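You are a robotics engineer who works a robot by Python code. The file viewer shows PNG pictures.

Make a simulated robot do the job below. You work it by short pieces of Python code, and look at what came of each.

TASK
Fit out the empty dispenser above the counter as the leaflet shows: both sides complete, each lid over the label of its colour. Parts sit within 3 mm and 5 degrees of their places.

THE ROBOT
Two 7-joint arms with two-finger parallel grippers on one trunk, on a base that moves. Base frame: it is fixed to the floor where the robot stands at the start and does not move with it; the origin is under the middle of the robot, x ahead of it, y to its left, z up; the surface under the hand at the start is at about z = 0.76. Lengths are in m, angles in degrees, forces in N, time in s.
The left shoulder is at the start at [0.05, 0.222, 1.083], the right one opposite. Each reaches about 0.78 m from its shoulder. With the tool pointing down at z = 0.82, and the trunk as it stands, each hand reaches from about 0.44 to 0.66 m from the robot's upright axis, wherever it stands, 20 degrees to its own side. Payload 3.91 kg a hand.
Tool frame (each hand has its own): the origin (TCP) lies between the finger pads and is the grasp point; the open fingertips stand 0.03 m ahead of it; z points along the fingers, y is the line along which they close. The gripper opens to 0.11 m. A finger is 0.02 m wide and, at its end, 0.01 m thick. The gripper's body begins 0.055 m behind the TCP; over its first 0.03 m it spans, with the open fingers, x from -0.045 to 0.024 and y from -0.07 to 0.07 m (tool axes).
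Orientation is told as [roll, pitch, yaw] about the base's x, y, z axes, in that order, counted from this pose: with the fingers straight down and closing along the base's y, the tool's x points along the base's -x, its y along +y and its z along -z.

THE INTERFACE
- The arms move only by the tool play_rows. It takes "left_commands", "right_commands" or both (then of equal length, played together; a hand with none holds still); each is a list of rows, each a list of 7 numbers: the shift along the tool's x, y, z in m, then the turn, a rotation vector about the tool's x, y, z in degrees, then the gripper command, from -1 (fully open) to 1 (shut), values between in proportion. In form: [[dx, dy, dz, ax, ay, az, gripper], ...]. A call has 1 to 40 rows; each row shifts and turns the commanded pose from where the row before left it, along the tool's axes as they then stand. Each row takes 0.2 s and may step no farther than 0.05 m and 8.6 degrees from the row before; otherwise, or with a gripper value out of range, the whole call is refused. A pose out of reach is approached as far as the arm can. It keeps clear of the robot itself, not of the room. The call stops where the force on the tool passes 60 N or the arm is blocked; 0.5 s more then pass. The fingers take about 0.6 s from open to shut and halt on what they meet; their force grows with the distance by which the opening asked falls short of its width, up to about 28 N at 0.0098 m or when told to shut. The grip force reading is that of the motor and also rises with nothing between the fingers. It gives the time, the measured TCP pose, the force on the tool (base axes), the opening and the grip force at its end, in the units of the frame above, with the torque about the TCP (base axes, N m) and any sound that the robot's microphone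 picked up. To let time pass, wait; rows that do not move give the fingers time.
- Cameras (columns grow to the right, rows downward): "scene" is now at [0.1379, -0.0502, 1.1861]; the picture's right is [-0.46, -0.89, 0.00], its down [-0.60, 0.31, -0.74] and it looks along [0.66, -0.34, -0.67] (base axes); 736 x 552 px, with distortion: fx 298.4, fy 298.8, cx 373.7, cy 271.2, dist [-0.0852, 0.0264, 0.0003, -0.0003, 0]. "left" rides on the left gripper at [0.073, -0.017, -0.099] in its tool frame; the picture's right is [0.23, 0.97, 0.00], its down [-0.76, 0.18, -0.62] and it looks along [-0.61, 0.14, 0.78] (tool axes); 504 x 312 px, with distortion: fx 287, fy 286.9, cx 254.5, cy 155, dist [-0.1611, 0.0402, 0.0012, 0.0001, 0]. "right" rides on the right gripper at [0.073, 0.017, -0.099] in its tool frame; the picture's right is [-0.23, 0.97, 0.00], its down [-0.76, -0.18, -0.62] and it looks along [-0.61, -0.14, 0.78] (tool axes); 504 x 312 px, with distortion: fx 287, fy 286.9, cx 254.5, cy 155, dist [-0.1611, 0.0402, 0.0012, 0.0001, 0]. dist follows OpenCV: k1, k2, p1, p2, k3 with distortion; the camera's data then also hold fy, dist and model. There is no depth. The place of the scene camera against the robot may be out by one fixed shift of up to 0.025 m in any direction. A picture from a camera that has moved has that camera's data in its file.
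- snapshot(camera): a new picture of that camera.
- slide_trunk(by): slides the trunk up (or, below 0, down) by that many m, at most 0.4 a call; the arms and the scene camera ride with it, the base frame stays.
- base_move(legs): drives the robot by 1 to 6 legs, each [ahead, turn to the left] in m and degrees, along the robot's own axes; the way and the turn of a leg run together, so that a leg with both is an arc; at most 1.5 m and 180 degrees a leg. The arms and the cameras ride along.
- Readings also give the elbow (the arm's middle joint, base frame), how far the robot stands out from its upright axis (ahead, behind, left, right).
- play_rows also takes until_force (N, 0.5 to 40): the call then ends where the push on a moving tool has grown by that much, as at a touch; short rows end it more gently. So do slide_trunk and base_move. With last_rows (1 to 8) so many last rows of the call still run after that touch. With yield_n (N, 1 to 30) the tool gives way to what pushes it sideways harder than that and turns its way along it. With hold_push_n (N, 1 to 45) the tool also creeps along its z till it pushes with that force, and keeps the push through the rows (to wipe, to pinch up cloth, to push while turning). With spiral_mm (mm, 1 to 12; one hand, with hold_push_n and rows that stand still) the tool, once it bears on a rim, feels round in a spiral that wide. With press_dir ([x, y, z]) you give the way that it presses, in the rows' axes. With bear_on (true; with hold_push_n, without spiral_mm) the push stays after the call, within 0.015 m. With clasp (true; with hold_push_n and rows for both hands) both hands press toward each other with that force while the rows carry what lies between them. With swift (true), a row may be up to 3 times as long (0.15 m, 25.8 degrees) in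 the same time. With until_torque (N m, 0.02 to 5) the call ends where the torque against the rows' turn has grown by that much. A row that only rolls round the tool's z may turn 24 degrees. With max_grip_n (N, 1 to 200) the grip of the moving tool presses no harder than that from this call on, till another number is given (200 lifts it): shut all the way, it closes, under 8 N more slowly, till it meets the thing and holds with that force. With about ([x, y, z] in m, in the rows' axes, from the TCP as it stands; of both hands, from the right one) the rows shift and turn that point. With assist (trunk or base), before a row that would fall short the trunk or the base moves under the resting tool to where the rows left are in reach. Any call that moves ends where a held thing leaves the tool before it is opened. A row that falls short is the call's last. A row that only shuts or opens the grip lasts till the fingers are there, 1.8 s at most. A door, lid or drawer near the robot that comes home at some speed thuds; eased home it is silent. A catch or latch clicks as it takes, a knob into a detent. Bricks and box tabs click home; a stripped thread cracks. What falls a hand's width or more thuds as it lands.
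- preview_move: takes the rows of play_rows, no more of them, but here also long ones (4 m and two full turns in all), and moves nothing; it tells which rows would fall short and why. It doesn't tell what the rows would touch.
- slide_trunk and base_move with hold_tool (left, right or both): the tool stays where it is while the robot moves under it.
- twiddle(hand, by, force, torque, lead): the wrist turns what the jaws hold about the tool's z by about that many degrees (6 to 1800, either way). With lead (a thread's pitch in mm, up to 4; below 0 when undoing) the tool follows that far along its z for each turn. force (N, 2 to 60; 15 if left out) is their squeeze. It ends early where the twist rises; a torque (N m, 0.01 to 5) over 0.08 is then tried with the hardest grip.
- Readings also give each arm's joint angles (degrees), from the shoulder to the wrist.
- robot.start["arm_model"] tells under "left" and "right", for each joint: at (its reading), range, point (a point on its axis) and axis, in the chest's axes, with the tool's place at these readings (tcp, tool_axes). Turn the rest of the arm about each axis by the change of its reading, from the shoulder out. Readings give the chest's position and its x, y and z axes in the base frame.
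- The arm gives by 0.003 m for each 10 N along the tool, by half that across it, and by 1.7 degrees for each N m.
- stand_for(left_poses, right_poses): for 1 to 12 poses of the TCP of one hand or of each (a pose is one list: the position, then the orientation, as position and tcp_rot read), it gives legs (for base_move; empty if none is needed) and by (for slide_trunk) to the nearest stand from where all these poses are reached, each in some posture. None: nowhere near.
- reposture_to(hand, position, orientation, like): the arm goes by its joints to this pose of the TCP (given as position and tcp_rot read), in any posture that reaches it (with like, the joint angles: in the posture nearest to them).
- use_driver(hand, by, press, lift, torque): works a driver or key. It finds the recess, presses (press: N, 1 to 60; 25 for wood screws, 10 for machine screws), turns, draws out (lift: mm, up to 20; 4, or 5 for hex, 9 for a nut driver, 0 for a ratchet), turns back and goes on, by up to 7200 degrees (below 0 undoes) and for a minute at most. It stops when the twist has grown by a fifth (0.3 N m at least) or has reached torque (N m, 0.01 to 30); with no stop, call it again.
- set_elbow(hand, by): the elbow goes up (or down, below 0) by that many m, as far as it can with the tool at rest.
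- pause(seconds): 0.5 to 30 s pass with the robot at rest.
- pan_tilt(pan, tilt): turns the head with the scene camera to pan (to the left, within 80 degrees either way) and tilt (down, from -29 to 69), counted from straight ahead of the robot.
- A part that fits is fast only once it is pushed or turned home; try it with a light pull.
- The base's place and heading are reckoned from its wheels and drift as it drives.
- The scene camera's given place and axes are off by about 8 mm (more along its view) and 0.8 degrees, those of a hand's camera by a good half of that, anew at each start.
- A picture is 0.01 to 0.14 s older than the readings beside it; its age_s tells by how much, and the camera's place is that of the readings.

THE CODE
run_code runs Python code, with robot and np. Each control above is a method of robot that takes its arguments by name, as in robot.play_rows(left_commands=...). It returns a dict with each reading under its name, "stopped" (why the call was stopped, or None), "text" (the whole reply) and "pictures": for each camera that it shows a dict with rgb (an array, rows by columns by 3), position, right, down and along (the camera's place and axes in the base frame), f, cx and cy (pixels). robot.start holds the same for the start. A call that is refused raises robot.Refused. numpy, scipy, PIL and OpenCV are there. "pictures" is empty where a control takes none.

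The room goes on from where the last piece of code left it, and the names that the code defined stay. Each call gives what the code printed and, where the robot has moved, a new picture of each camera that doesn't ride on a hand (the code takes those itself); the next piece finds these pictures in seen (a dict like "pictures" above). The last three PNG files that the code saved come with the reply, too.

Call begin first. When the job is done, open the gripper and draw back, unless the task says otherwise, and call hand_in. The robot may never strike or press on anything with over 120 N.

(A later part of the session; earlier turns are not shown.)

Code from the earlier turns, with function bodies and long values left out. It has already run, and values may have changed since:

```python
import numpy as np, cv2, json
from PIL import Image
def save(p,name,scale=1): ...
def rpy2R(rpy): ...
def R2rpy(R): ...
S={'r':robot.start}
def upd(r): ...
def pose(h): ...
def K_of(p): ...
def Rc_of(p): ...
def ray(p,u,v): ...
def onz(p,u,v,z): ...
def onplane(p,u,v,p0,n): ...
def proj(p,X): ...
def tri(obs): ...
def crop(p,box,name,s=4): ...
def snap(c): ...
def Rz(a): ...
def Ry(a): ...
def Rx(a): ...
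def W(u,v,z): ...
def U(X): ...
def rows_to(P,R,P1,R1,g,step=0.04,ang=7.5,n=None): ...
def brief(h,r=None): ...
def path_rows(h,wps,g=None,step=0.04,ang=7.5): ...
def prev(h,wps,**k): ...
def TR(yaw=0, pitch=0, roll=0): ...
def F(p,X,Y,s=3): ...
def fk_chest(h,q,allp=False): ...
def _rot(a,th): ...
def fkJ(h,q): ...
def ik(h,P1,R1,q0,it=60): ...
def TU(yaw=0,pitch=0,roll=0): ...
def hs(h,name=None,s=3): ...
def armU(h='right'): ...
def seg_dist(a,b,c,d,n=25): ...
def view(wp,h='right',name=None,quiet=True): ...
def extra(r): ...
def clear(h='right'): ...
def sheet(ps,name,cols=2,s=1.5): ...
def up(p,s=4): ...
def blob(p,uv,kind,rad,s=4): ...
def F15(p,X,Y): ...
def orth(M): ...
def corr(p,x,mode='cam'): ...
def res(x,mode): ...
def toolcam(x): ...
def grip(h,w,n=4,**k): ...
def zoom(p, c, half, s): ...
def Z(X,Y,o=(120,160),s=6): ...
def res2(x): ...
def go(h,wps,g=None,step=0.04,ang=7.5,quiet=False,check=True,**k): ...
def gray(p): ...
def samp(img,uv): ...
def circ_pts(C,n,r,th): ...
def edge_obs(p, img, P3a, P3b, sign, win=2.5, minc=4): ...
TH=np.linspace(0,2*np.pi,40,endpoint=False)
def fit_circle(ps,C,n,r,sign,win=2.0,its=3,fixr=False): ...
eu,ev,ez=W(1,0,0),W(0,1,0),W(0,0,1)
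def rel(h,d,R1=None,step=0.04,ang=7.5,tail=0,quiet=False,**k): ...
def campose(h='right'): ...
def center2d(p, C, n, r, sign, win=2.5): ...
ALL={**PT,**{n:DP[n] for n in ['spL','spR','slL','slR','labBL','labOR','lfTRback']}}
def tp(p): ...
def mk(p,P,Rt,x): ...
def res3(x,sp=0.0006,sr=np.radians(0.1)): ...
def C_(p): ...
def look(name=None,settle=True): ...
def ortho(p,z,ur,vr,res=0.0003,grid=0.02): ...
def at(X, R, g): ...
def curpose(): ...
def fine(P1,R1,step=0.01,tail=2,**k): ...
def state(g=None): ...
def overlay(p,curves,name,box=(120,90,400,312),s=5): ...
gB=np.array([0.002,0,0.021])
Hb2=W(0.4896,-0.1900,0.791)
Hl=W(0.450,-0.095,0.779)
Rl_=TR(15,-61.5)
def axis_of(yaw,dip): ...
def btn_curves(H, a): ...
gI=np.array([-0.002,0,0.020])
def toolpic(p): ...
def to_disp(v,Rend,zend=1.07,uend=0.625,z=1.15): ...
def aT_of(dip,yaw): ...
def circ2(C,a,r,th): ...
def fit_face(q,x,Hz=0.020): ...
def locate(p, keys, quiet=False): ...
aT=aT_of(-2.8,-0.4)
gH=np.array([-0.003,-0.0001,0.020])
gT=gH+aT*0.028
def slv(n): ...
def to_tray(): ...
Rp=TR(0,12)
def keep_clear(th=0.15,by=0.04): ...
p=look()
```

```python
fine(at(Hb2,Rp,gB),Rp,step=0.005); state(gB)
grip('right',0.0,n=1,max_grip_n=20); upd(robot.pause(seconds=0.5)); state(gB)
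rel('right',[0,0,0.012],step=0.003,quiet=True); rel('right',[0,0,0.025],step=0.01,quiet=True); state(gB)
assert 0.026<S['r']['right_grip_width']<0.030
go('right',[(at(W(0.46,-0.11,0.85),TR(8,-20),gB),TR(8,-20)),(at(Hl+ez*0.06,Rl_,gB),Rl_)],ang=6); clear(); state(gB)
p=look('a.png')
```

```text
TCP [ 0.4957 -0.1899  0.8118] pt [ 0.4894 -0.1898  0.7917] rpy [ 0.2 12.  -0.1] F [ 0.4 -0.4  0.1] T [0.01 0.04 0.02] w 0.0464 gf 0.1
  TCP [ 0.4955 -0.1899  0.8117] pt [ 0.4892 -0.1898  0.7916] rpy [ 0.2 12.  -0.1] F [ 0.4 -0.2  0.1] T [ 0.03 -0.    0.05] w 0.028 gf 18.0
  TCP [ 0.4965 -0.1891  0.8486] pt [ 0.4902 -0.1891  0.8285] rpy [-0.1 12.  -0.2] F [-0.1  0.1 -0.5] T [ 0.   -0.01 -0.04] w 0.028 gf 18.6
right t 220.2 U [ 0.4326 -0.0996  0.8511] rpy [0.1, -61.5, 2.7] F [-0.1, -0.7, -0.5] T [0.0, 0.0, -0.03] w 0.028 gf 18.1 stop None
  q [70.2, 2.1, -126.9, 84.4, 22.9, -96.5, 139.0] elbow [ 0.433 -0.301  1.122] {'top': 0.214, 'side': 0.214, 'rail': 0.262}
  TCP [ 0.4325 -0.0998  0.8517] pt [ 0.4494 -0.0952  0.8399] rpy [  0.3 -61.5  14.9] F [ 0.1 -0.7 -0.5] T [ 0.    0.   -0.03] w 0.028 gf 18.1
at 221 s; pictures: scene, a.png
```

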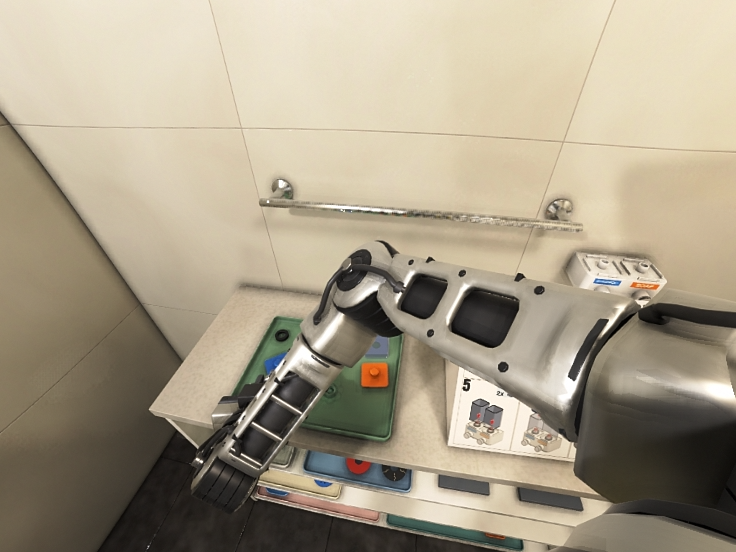

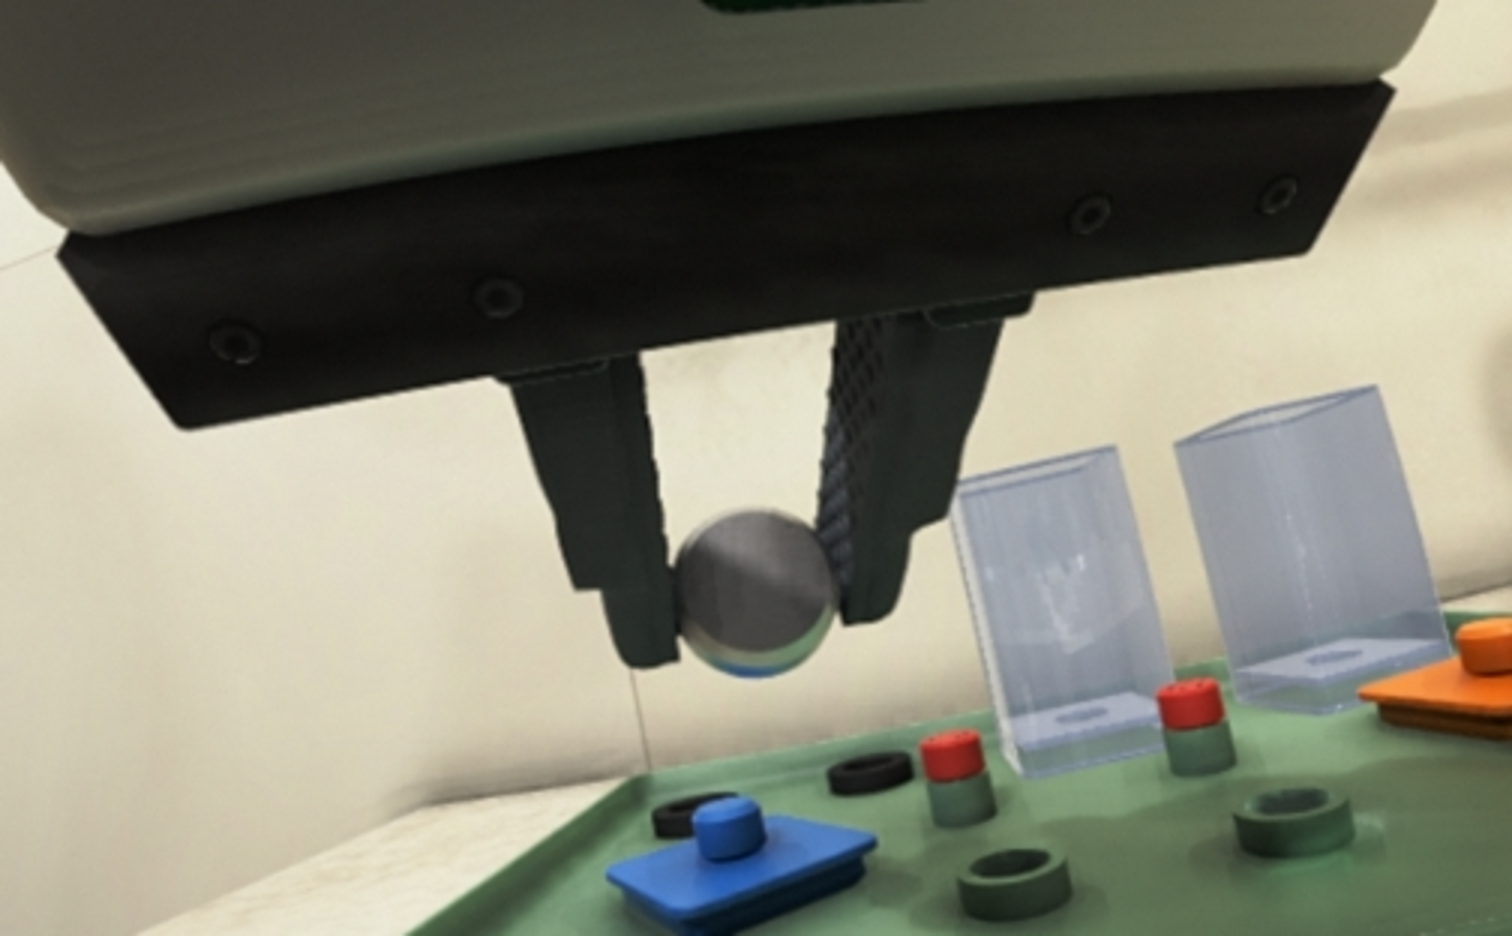

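```python
pside2=p
r=fine(at(Hl+ez*0.008,Rl_,gB),Rl_,step=0.005,tail=0,until_force=4); state(gB)
if not r['stopped']:
    r=rel('right',[0,0,-0.011],step=0.001,until_force=2.5,quiet=True); state(gB)
rel('right',[0,0,-0.0005],tail=2,quiet=True); state(gB)
P,R=curpose(); assert (P+R@gB)[2]<0.7825
grip('right',0.035,n=4); upd(robot.pause(seconds=0.8))
P,R=curpose(); Hc=P+R@gB; Hc[2]=0.7835
P0,_=pose('right'); off=P0-P
go('right',[(at(Hc,TR(15,a),gB)+off,TR(15,a)) for a in np.linspace(-61.5,19,22)],step=0.01,ang=4.5); state(gB); clear()
p3=look()
def btn_curves(H,a):
    return [circ_pts(H-a*0.006,a,0.013,TH),circ_pts(H-a*0.004,a,0.015,TH),circ_pts(H+a*0.004,a,0.015,TH),circ_pts(H+a*0.017,a,0.0078,TH[::2]),circ_pts(H+a*0.027,a,0.0078,TH)]
H=W(0.4502,-0.0928,0.7786); a=axis_of(14,16.4)
overlay(p3,btn_curves(H,a),'a.png',box=(190,140,320,250),s=9)
```

```text
TCP [ 0.4332 -0.0991  0.7975] pt [ 0.45   -0.0945  0.7857] rpy [  0.1 -61.4  15.2] F [0.  0.3 0. ] T [-0.    0.01 -0.02] w 0.028 gf 18.8
["stopped in row 10 (right hand): the force on the tool changed by as much as was asked; the commanded pose now lies on the row's line, as far along as the tool got"]
  TCP [ 0.4336 -0.1008  0.792 ] pt [ 0.4504 -0.0961  0.7801] rpy [  0.3 -61.4  15. ] F [0.3 0.5 0.4] T [0.01 0.   0.  ] w 0.028 gf 17.8
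  TCP [ 0.4337 -0.1007  0.792 ] pt [ 0.4505 -0.0961  0.7801] rpy [  0.3 -61.4  15. ] F [-0.4 -0.3 -0.2] T [0.02 0.02 0.02] w 0.028 gf 18.5
right t 233.3 U [ 0.4579 -0.0933  0.8026] rpy [0.0, 19.1, 2.7] F [0.8, -0.4, 0.6] T [0.03, 0.0, -0.01] w 0.0348 gf 0.1 stop None
  TCP [ 0.4573 -0.0929  0.803 ] pt [ 0.4488 -0.0952  0.7838] rpy [ 0.1 19.1 15. ] F [ 0.9 -0.2  0.6] T [ 0.03  0.01 -0.01] w 0.0348 gf 0.1
  q [62.9, 8.4, -90.0, 39.1, 92.9, -76.4, 57.4] elbow [ 0.445 -0.33   1.099] {'top': 0.179, 'side': 0.179, 'rail': 0.193}
at 234 s; pictures: scene, a.png
```

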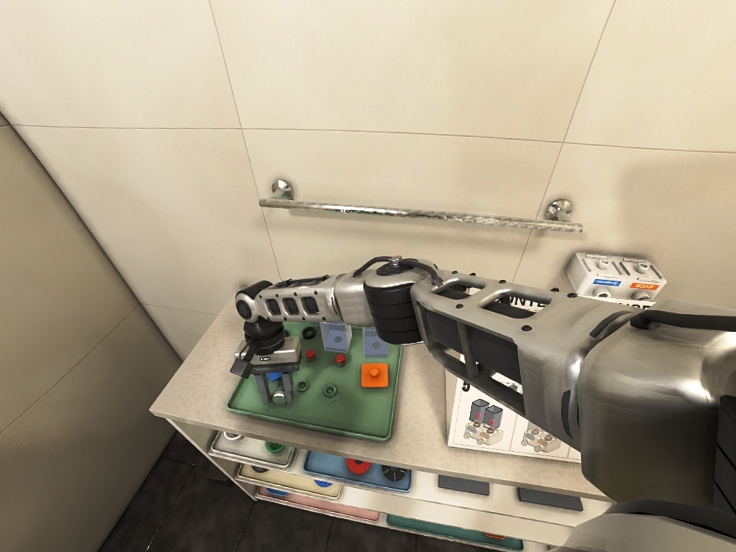

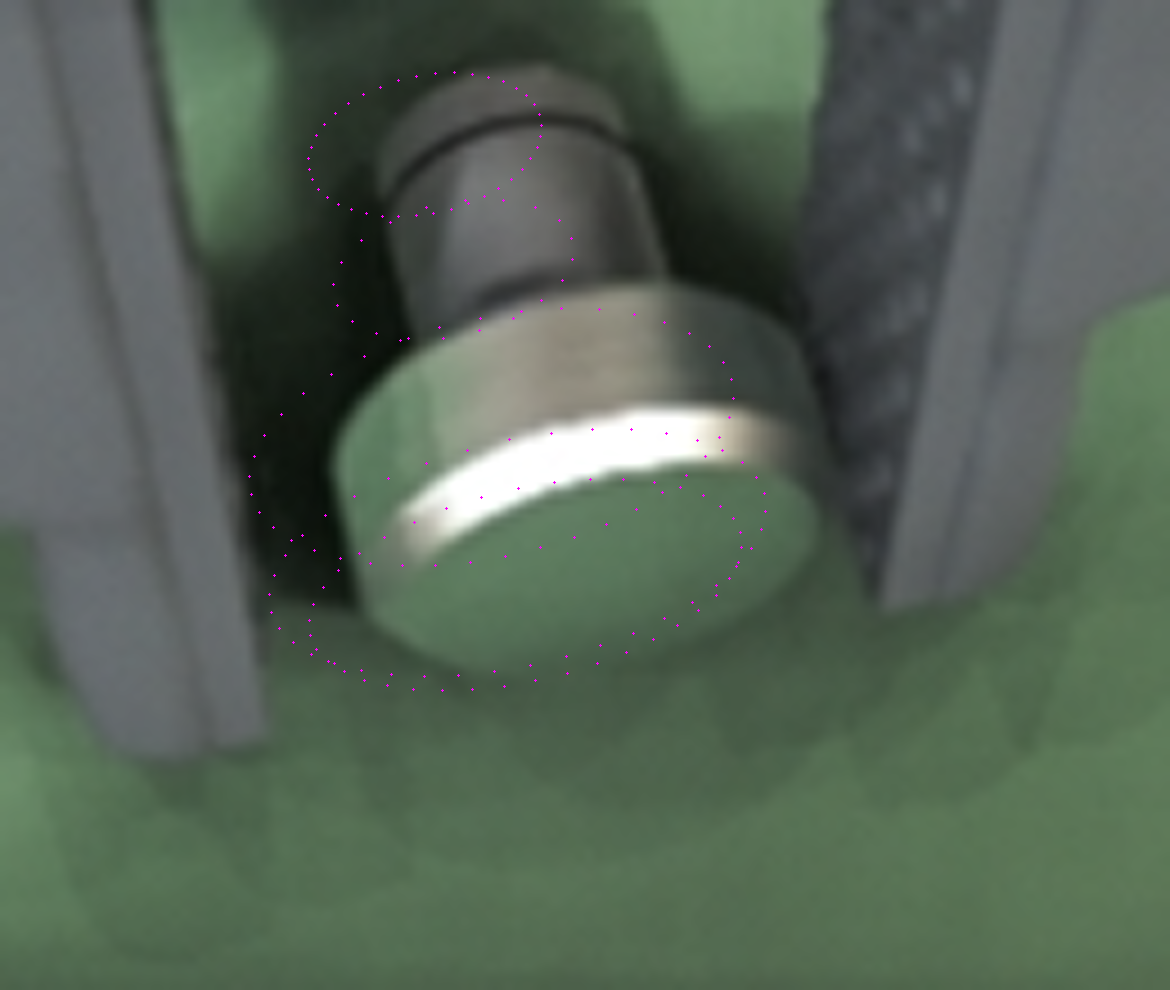

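```python
H=W(0.4516,-0.0968,0.7786); Rg=TR(15,19)
fine(at(H,Rg,gI),Rg,step=0.002); state(gI)
grip('right',0.0,n=1,max_grip_n=28); upd(robot.pause(seconds=0.5)); state(gI)
pg=look()
rel('right',[0,0,0.015],step=0.004,quiet=True); rel('right',[0,0,0.04],step=0.015,quiet=True); state(gI)
assert 0.026<S['r']['right_grip_width']<0.030
Ri=TR(0.2,2.8)
to_disp(-0.7114,Ri,zend=1.07,uend=0.625)
p=look('a.png'); state(gI)
q=toolpic(p); print(fit_face(q,np.array([-0.003,0,-2.8,0,0.013])))
overlay(q,btn_curves(gH,aT),'b.png',box=(190,125,320,235),s=9)
```

```text
TCP [ 0.4555 -0.0954  0.7977] pt [ 0.4511 -0.0966  0.7781] rpy [-0.  18.9 14.9] F [ 0.4 -0.5  0. ] T [-0.    0.05  0.01] w 0.0348 gf 0.1
  TCP [ 0.4556 -0.0955  0.7976] pt [ 0.4511 -0.0967  0.778 ] rpy [-0.  18.9 14.9] F [ 0.2 -0.1  0.3] T [-0.01 -0.03  0.03] w 0.0275 gf 28.0
  TCP [ 0.4561 -0.0964  0.8527] pt [ 0.4517 -0.0975  0.8331] rpy [ 0.  18.9 15. ] F [-0.3 -0.1 -0.7] T [-0.01 -0.01 -0.01] w 0.0275 gf 27.9
right t 241.8 U [ 0.5847 -0.358   1.1531] rpy [-0.3, -10.1, -12.3] F [-0.5, 0.4, -0.4] T [0.04, 0.01, 0.02] w 0.0275 gf 27.2 stop None
  q [98.6, 73.9, -79.5, 112.6, 89.3, -105.5, 81.7] elbow [ 0.506 -0.629  1.256] {'top': 0.242, 'side': 0.285, 'rail': 0.261}
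right t 244.8 U [ 0.625  -0.7102  1.0679] rpy [0.0, 3.0, -12.2] F [-0.5, -0.2, 1.2] T [0.01, 0.0, 0.01] w 0.0275 gf 27.5 stop None
  q [85.1, 115.7, -83.6, 87.7, 92.8, -95.0, 16.2] elbow [ 0.352 -0.773  1.246] {'top': 0.23, 'side': 0.373, 'rail': 0.216}
  TCP [ 0.6245 -0.7111  1.0681] pt [ 0.6255 -0.7111  1.0481] rpy [-0.1  2.9  0.2] F [-0.2  1.2  0.1] T [-0.02 -0.02  0.  ] w 0.0275 gf 28.2
(array([-0.0022, -0.0001, -2.0483,  0.0338,  0.0129]), np.float64(0.10703947439903708), np.int64(34))
at 245 s; pictures: scene, a.png, b.png
```

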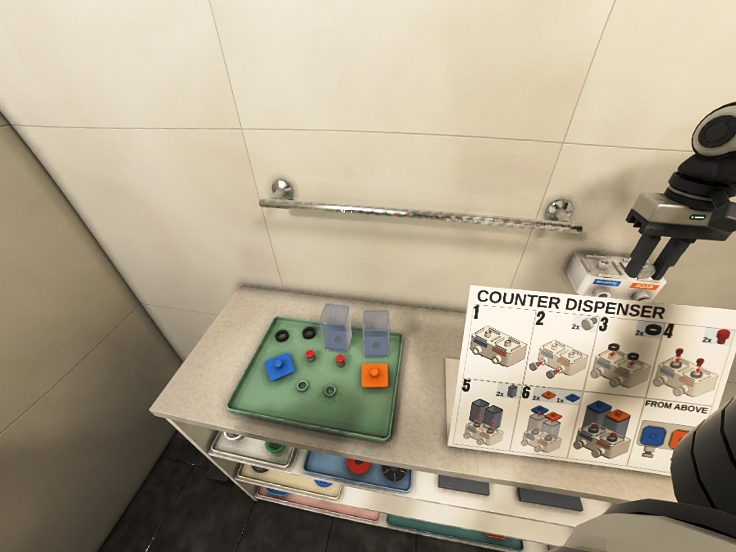

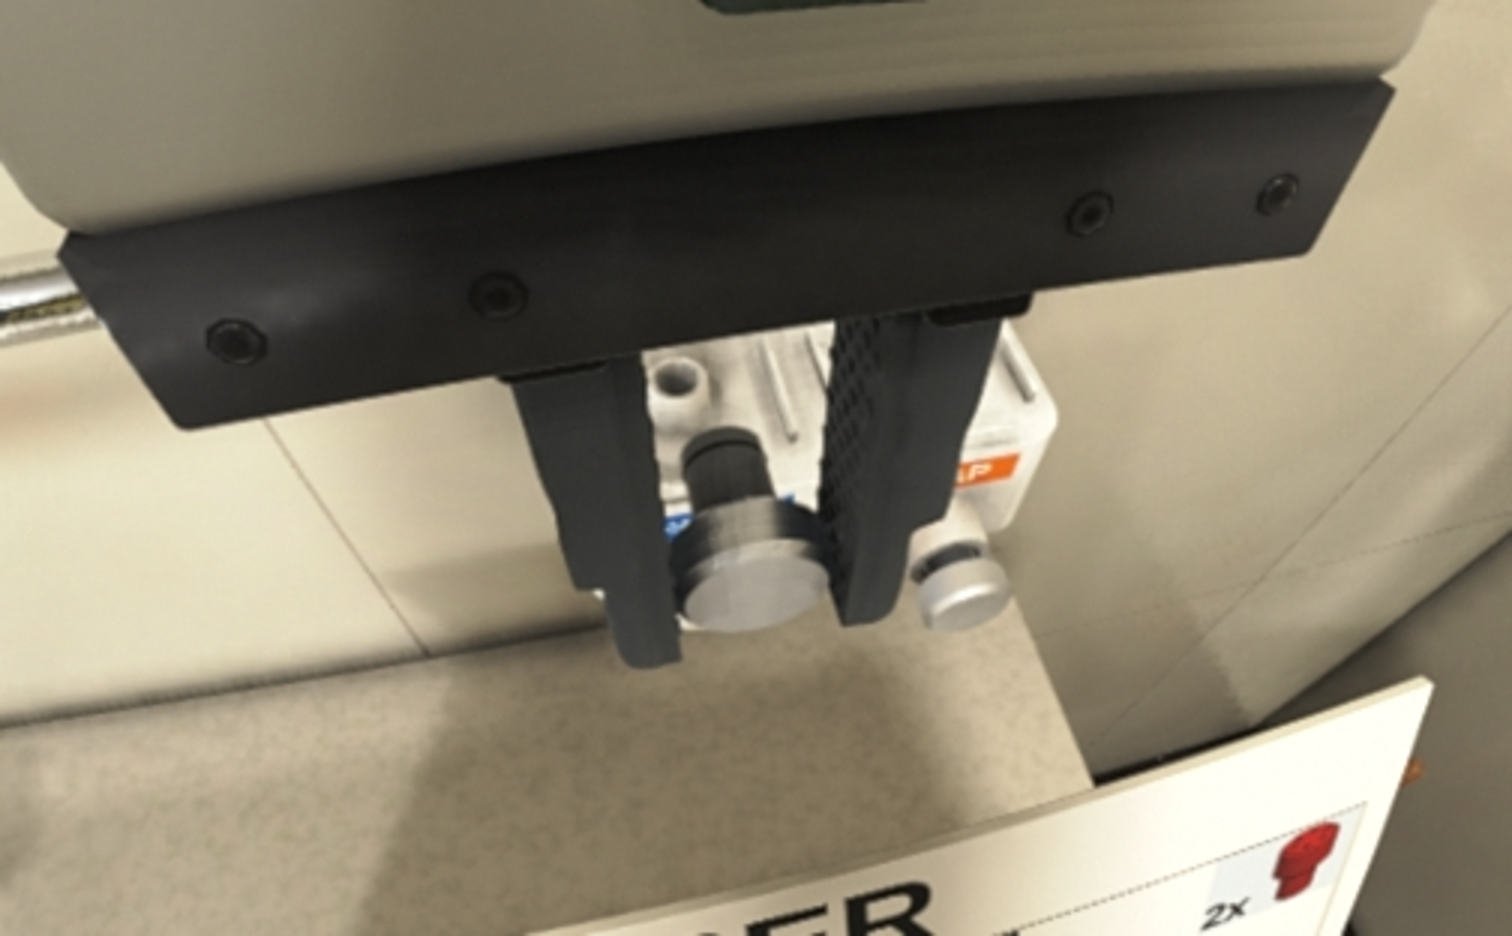

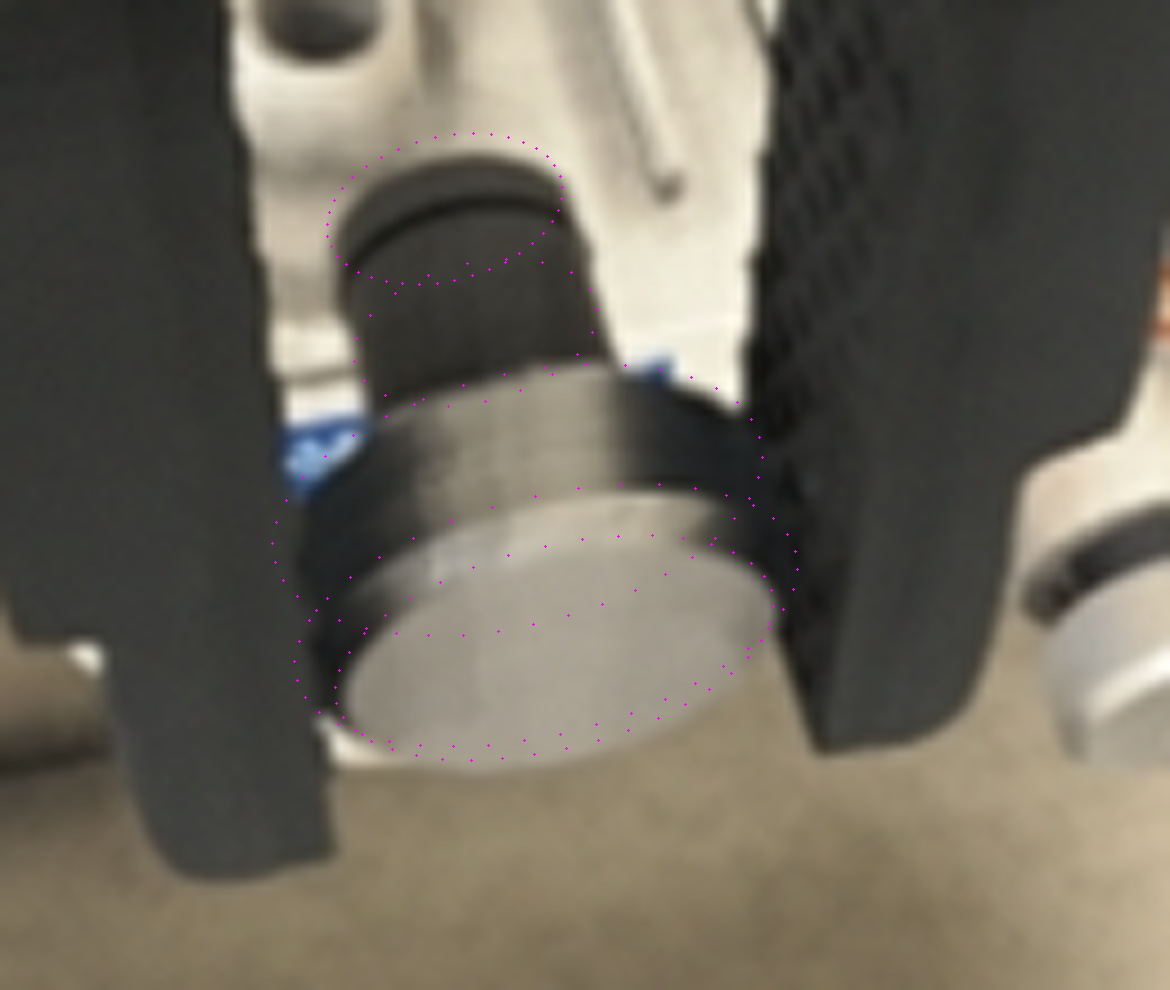

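```python
aT=aT_of(-2.4,0); gH=np.array([-0.002,-0.0001,0.0196]); gT=gH+aT*0.028
Ri=TR(0,2.4)
tgt=ALL['slL']-eu*0.007-ez*0.0005
go('right',[(at(tgt+ez*0.05,Ri,gT),Ri)],step=0.015)
fine(at(tgt+ez*0.012,Ri,gT),Ri,step=0.005,tail=0,until_force=4); state(gT)
fine(at(tgt,Ri,gT),Ri,step=0.004,tail=0,until_force=4); state(gT); clear()
p=look(); print('tip err mm',U(p['TP']+p['TR']@gT-tgt)*1000)
overlay(p,slv('slL')+btn_curves(p['TP']+p['TR']@gH,p['TR']@aT)[-1:],'a.png',box=(170,105,400,230),s=6)
```

```text
right t 246.5 U [ 0.6339 -0.713   1.0137] rpy [0.1, 2.4, -12.2] F [0.2, 0.0, -0.5] T [-0.02, -0.02, -0.01] w 0.0275 gf 28.1 stop None
  TCP [ 0.6335 -0.7111  0.9759] pt [ 0.6627 -0.7114  0.9562] rpy [-0.   2.5 -0.3] F [-0.2 -1.2  0.6] T [-0.   -0.03 -0.02] w 0.0275 gf 27.9
  TCP [ 0.6354 -0.7112  0.9649] pt [ 0.6646 -0.7113  0.9453] rpy [ 0.   2.4 -0. ] F [ 0.5  0.4 -0.7] T [ 0.02 -0.01  0.  ] w 0.0275 gf 28.0
  q [84.0, 111.5, -101.9, 83.3, 95.0, -75.2, 15.1] elbow [ 0.373 -0.763  1.236] {'top': 0.141, 'side': 0.319, 'rail': 0.131}
tip err mm [1.3872 0.2632 1.3257]
at 250 s; pictures: scene, a.png
```

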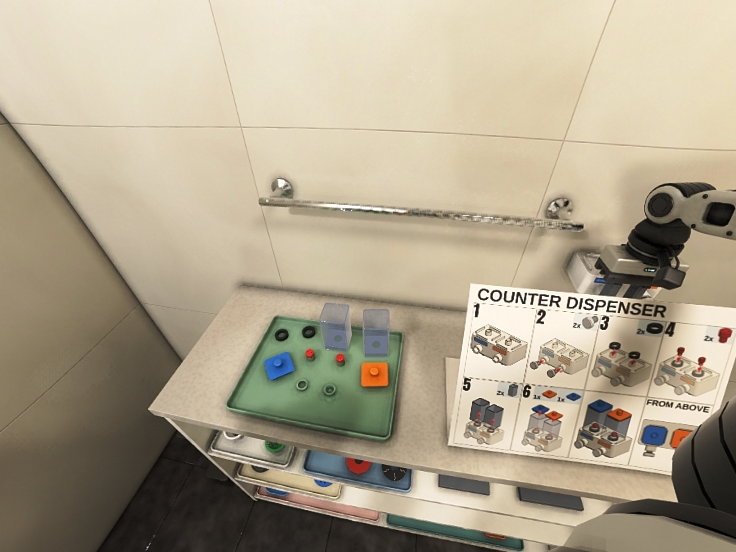

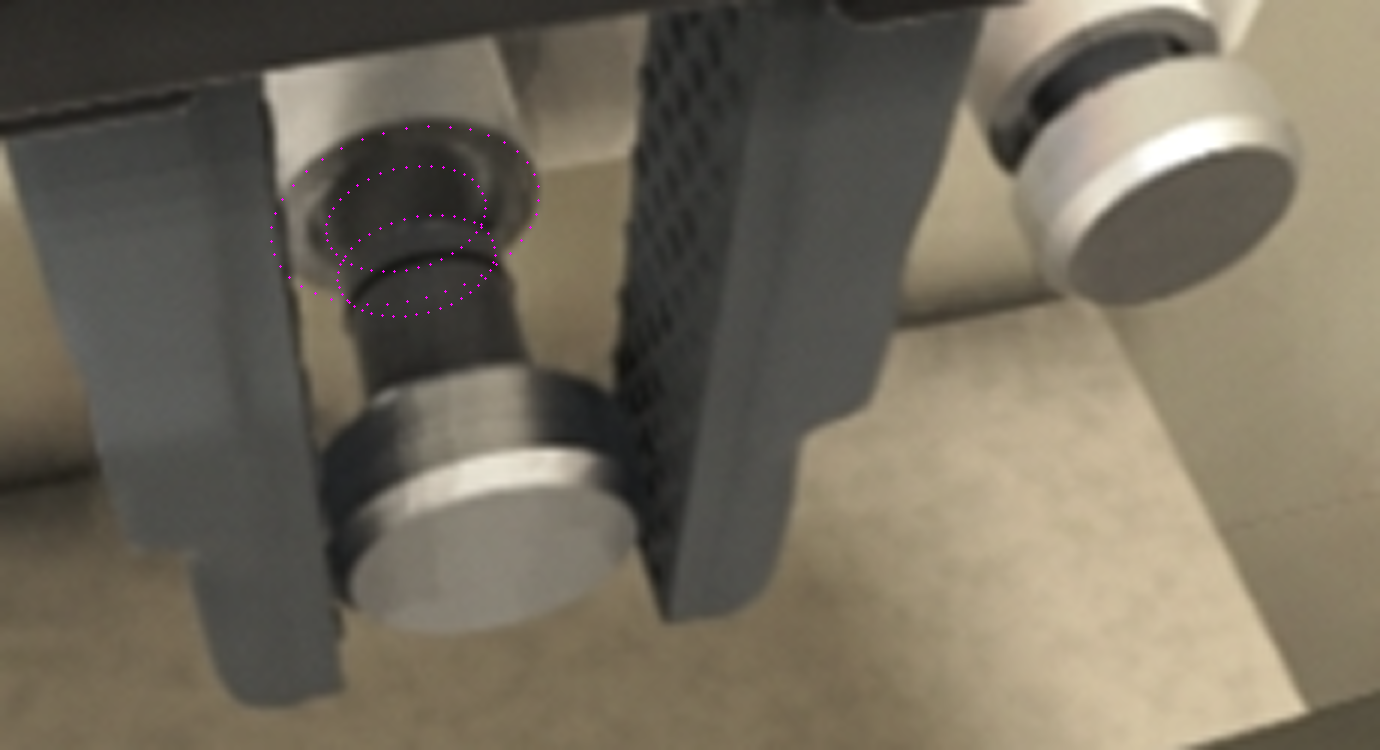

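```python
r=rel('right',W(0.012,0,0.0),step=0.001,until_force=5,quiet=True); upd(robot.pause(seconds=0.5)); state(gT)
if not r['stopped']:
    r=rel('right',W(0.018,0,0.0),step=0.001,until_force=5,quiet=True); upd(robot.pause(seconds=0.5)); state(gT)
p=look()
overlay(p,slv('slL'),'a.png',box=(170,105,400,230),s=6)
```

```text
TCP [ 0.6476 -0.7106  0.9639] pt [ 0.6768 -0.7106  0.9442] rpy [0.  2.4 0.1] F [ 0.8 -0.5  0.1] T [0.02 0.02 0.01] w 0.0275 gf 27.7
['heard: snap', "stopped in row 14 (right hand): the force on the tool changed by as much as was asked; the commanded pose now lies on the row's line, as far along as the tool got"]
  TCP [ 0.6572 -0.7109  0.9635] pt [ 0.6863 -0.7109  0.9438] rpy [-0.   2.4  0.3] F [-1.7 -2.4  0.3] T [-0.05  0.04  0.07] w 0.0275 gf 28.1
at 258 s; pictures: scene, a.png
```

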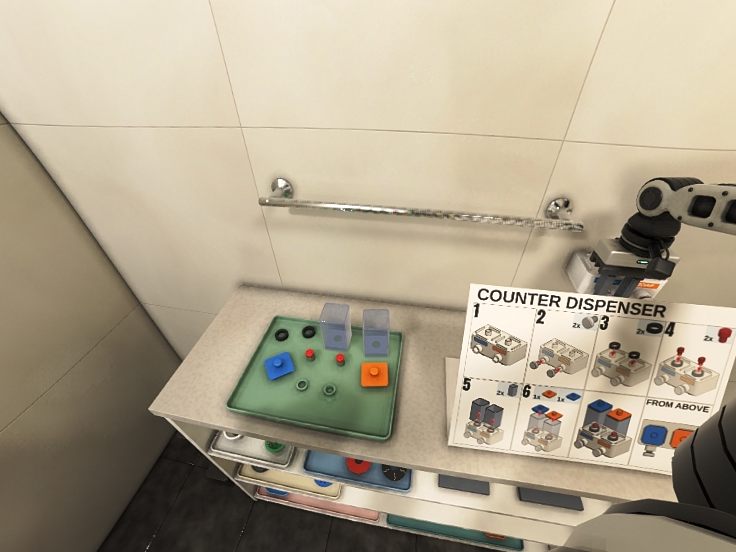

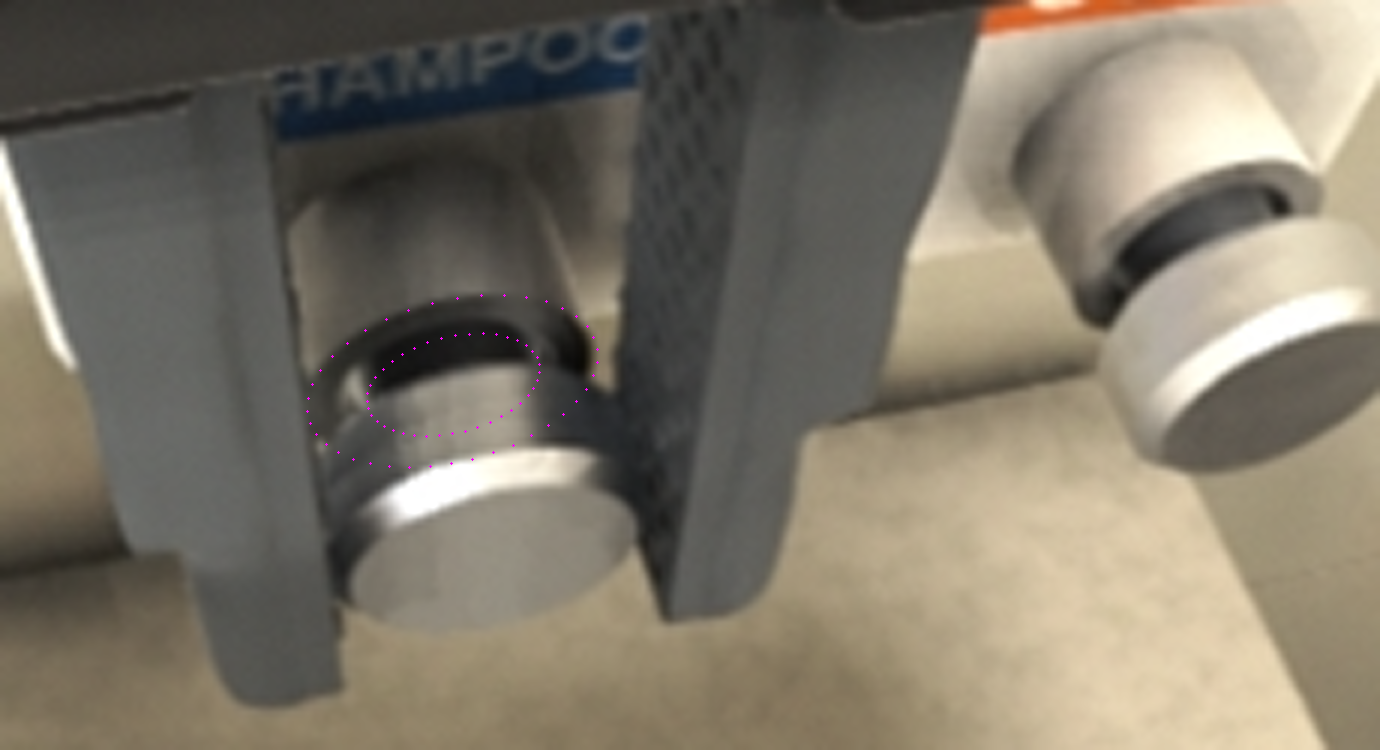

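```python
tot=0
for d in [0.002,0.002,-0.004,-0.002,-0.001]:
    r=rel('right',W(d,0,0),tail=3,quiet=True); state(gT); tot+=d
    if U(r['right_wrist_force'])[0]>3.0: break
rel('right',W(-tot-0.0005,0,0),tail=2,quiet=True); state(gT)
grip('right',0.046,n=4)
rel('right',W(-0.006,0,0.03),step=0.008,quiet=True)
go('right',[(W(0.635,-0.72,1.03),TR(0,0)),(W(0.64,-0.75,1.06),TR(0,-10))],step=0.02)
grip('right',0.11)
go('right',[(W(0.685,-0.75,1.05),TR(0,-5))],step=0.02)
pA1=locate(look('a.png'),['spL','spR'])
go('right',[(W(0.675,-0.75,1.03),TR(0,-25))],step=0.02)
pA2=locate(look('b.png'),['spL','spR'])
```

```text
TCP [ 0.6571 -0.7106  0.9632] pt [ 0.6862 -0.7107  0.9434] rpy [-0.1  2.6  0.2] F [-6.3 -2.6  0.3] T [ 0.03  0.03 -0.01] w 0.0275 gf 28.2
  TCP [ 0.6571 -0.7112  0.9632] pt [ 0.6861 -0.7113  0.9432] rpy [-0.1  3.   0.1] F [-11.6  -0.6   0.9] T [ 0.03  0.14 -0.01] w 0.0275 gf 28.0
  TCP [ 0.6569 -0.7108  0.9633] pt [ 0.6859 -0.7109  0.9434] rpy [-0.1  2.8  0. ] F [-4.5 -2.6 -0.9] T [0.01 0.17 0.03] w 0.0275 gf 28.0
  TCP [ 0.6572 -0.7113  0.9629] pt [ 0.6863 -0.7113  0.9431] rpy [-0.1  2.6  0.1] F [ 1.  -3.6  0.3] T [-0.03  0.08  0.04] w 0.0275 gf 28.1
  TCP [ 0.6566 -0.711   0.9634] pt [ 0.6858 -0.7111  0.9438] rpy [-0.1  2.4  0.1] F [ 3.  -4.5  0.6] T [-0.05  0.07  0.03] w 0.0275 gf 27.8
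  TCP [ 0.6567 -0.711   0.9635] pt [ 0.6858 -0.7111  0.9438] rpy [-0.2  2.5  0.2] F [-2.1 -3.9  0.6] T [-0.04  0.03  0.05] w 0.0274 gf 27.5
right t 267.5 U [ 0.6397 -0.7509  1.0594] rpy [0.1, -9.8, -12.6] F [0.3, 0.3, 0.2] T [-0.01, -0.03, -0.01] w 0.0462 gf 0.1 stop None
right t 269.9 U [ 0.6865 -0.7499  1.0501] rpy [-0.1, -4.6, -12.5] F [0.2, -0.5, 0.2] T [-0.06, -0.01, 0.0] w 0.1097 gf 0.1 stop None
    spL [ 0.26 -0.77  0.38] 0.2
    spR [ 0.27 -0.86  0.4 ] 0.34
   dP [-0.22  0.77 -0.41]
right t 271.4 U [ 0.6736 -0.7498  1.0296] rpy [0.2, -24.8, -12.1] F [0.0, 0.4, 0.0] T [0.0, 0.02, -0.04] w 0.1097 gf 0.1 stop None
    spL [ 0.1   0.98 -0.09] 0.44
    spR [-0.02  0.61 -0.2 ] 0.46
   dP [ 0.31 -0.78 -0.09]
at 272 s; pictures: scene, a.png, b.png
```

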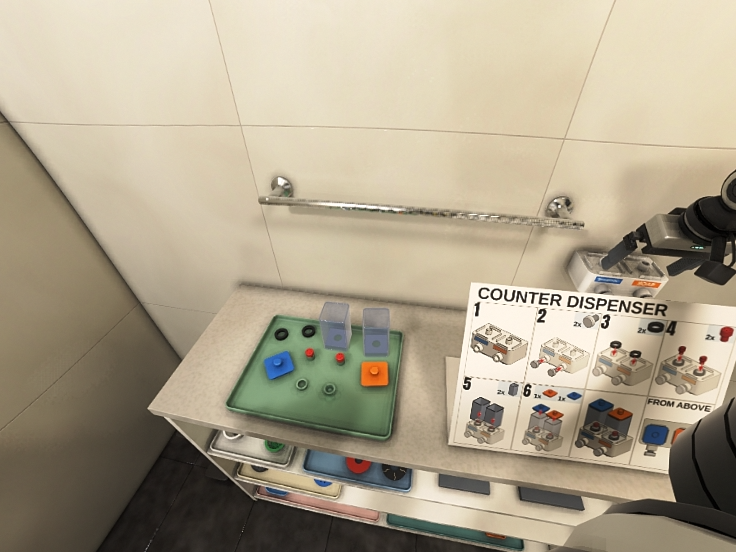

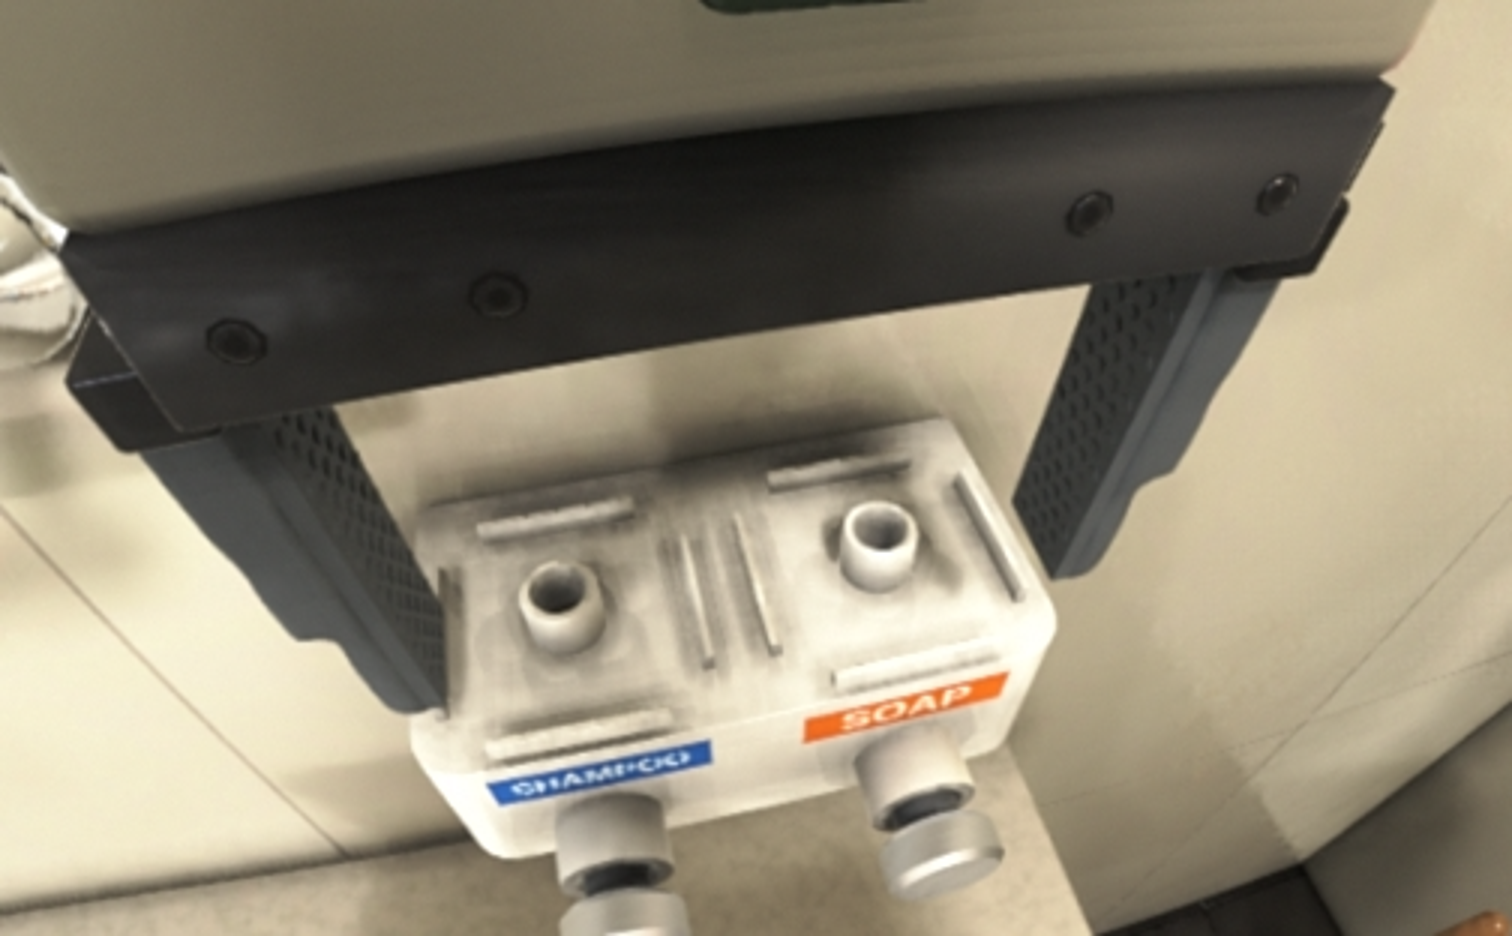

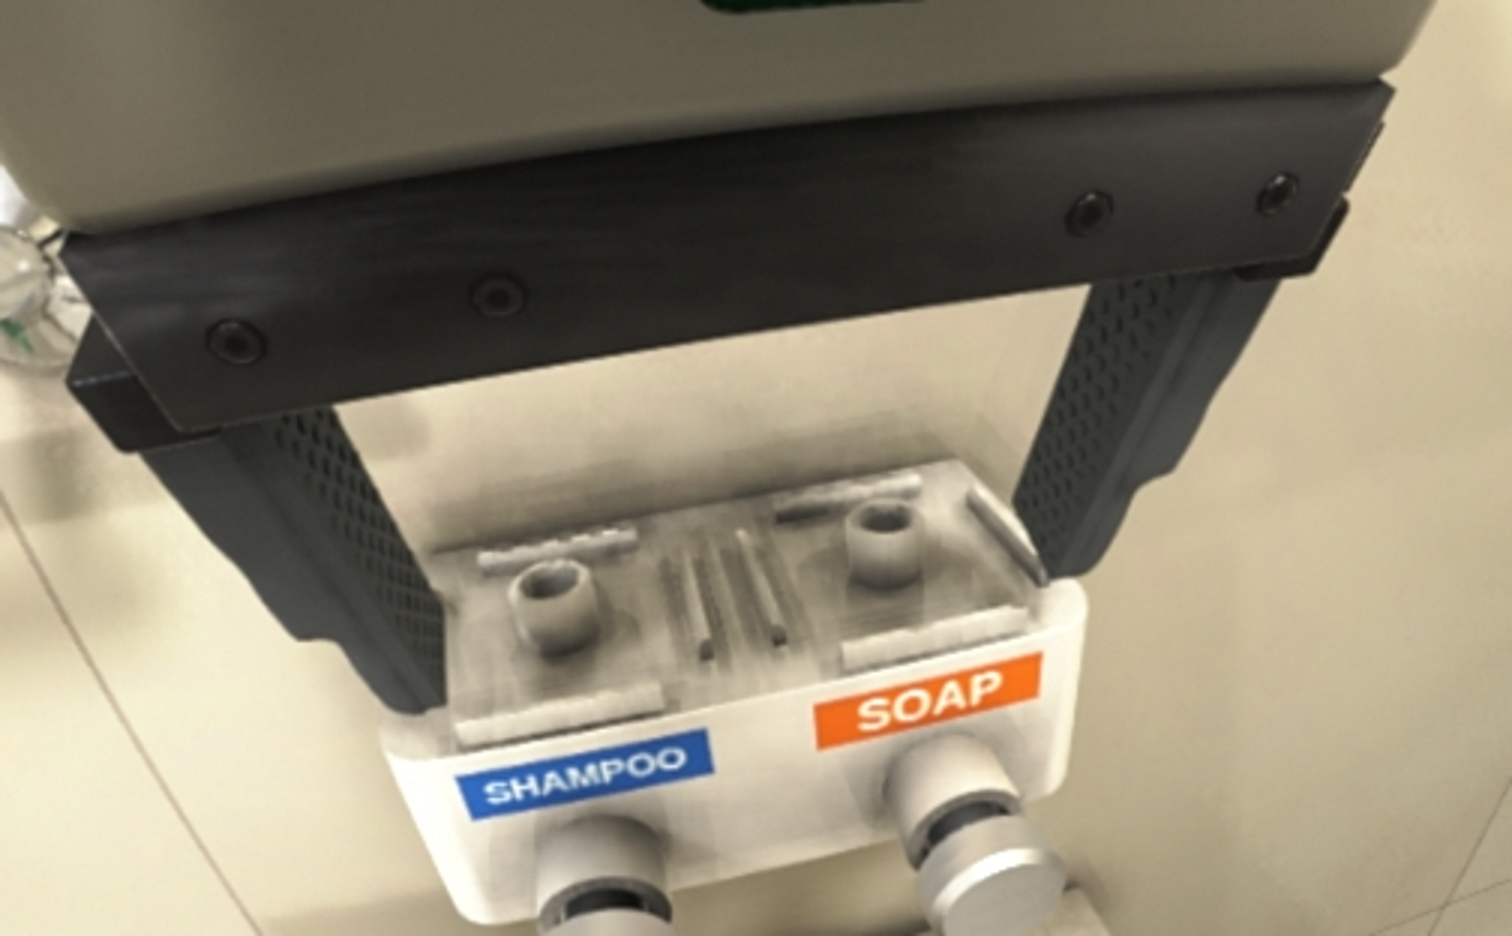

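```python
for n,o in dict(cornerR=[F(pA1,946,419),F(pA2,962,460)],ribLR_front_foot=[F(pA1,709,669),F(pA2,707,660)],ribRL_front_foot=[F(pA1,775,655),F(pA2,779,646)],frontRibR_leftfoot=[F(pA1,836,692),F(pA2,844,671)],frontRibR_lefttop=[F(pA1,832,672),F(pA2,841,644)]).items():
    X,e=tri(o); print(n,U(X),np.round(e,4))
Image.fromarray(np.vstack([ortho(p,0.982,(0.675,0.775),(-0.84,-0.66),res=0.00015,grid=0.01) for p in [pA1,pA2]])).save('a.png')
```

```text
cornerR [ 0.7657 -0.8267  0.979 ] [0.0008 0.0008]
ribLR_front_foot [ 0.7001 -0.7418  0.9802] [0.0001 0.0001]
ribRL_front_foot [ 0.7005 -0.7575  0.9796] [0.0001 0.0001]
frontRibR_leftfoot [ 0.6875 -0.7681  0.9806] [0.0002 0.0002]
frontRibR_lefttop [ 0.6899 -0.768   0.9856] [0.0002 0.0002]
at 272 s; pictures: a.png
```

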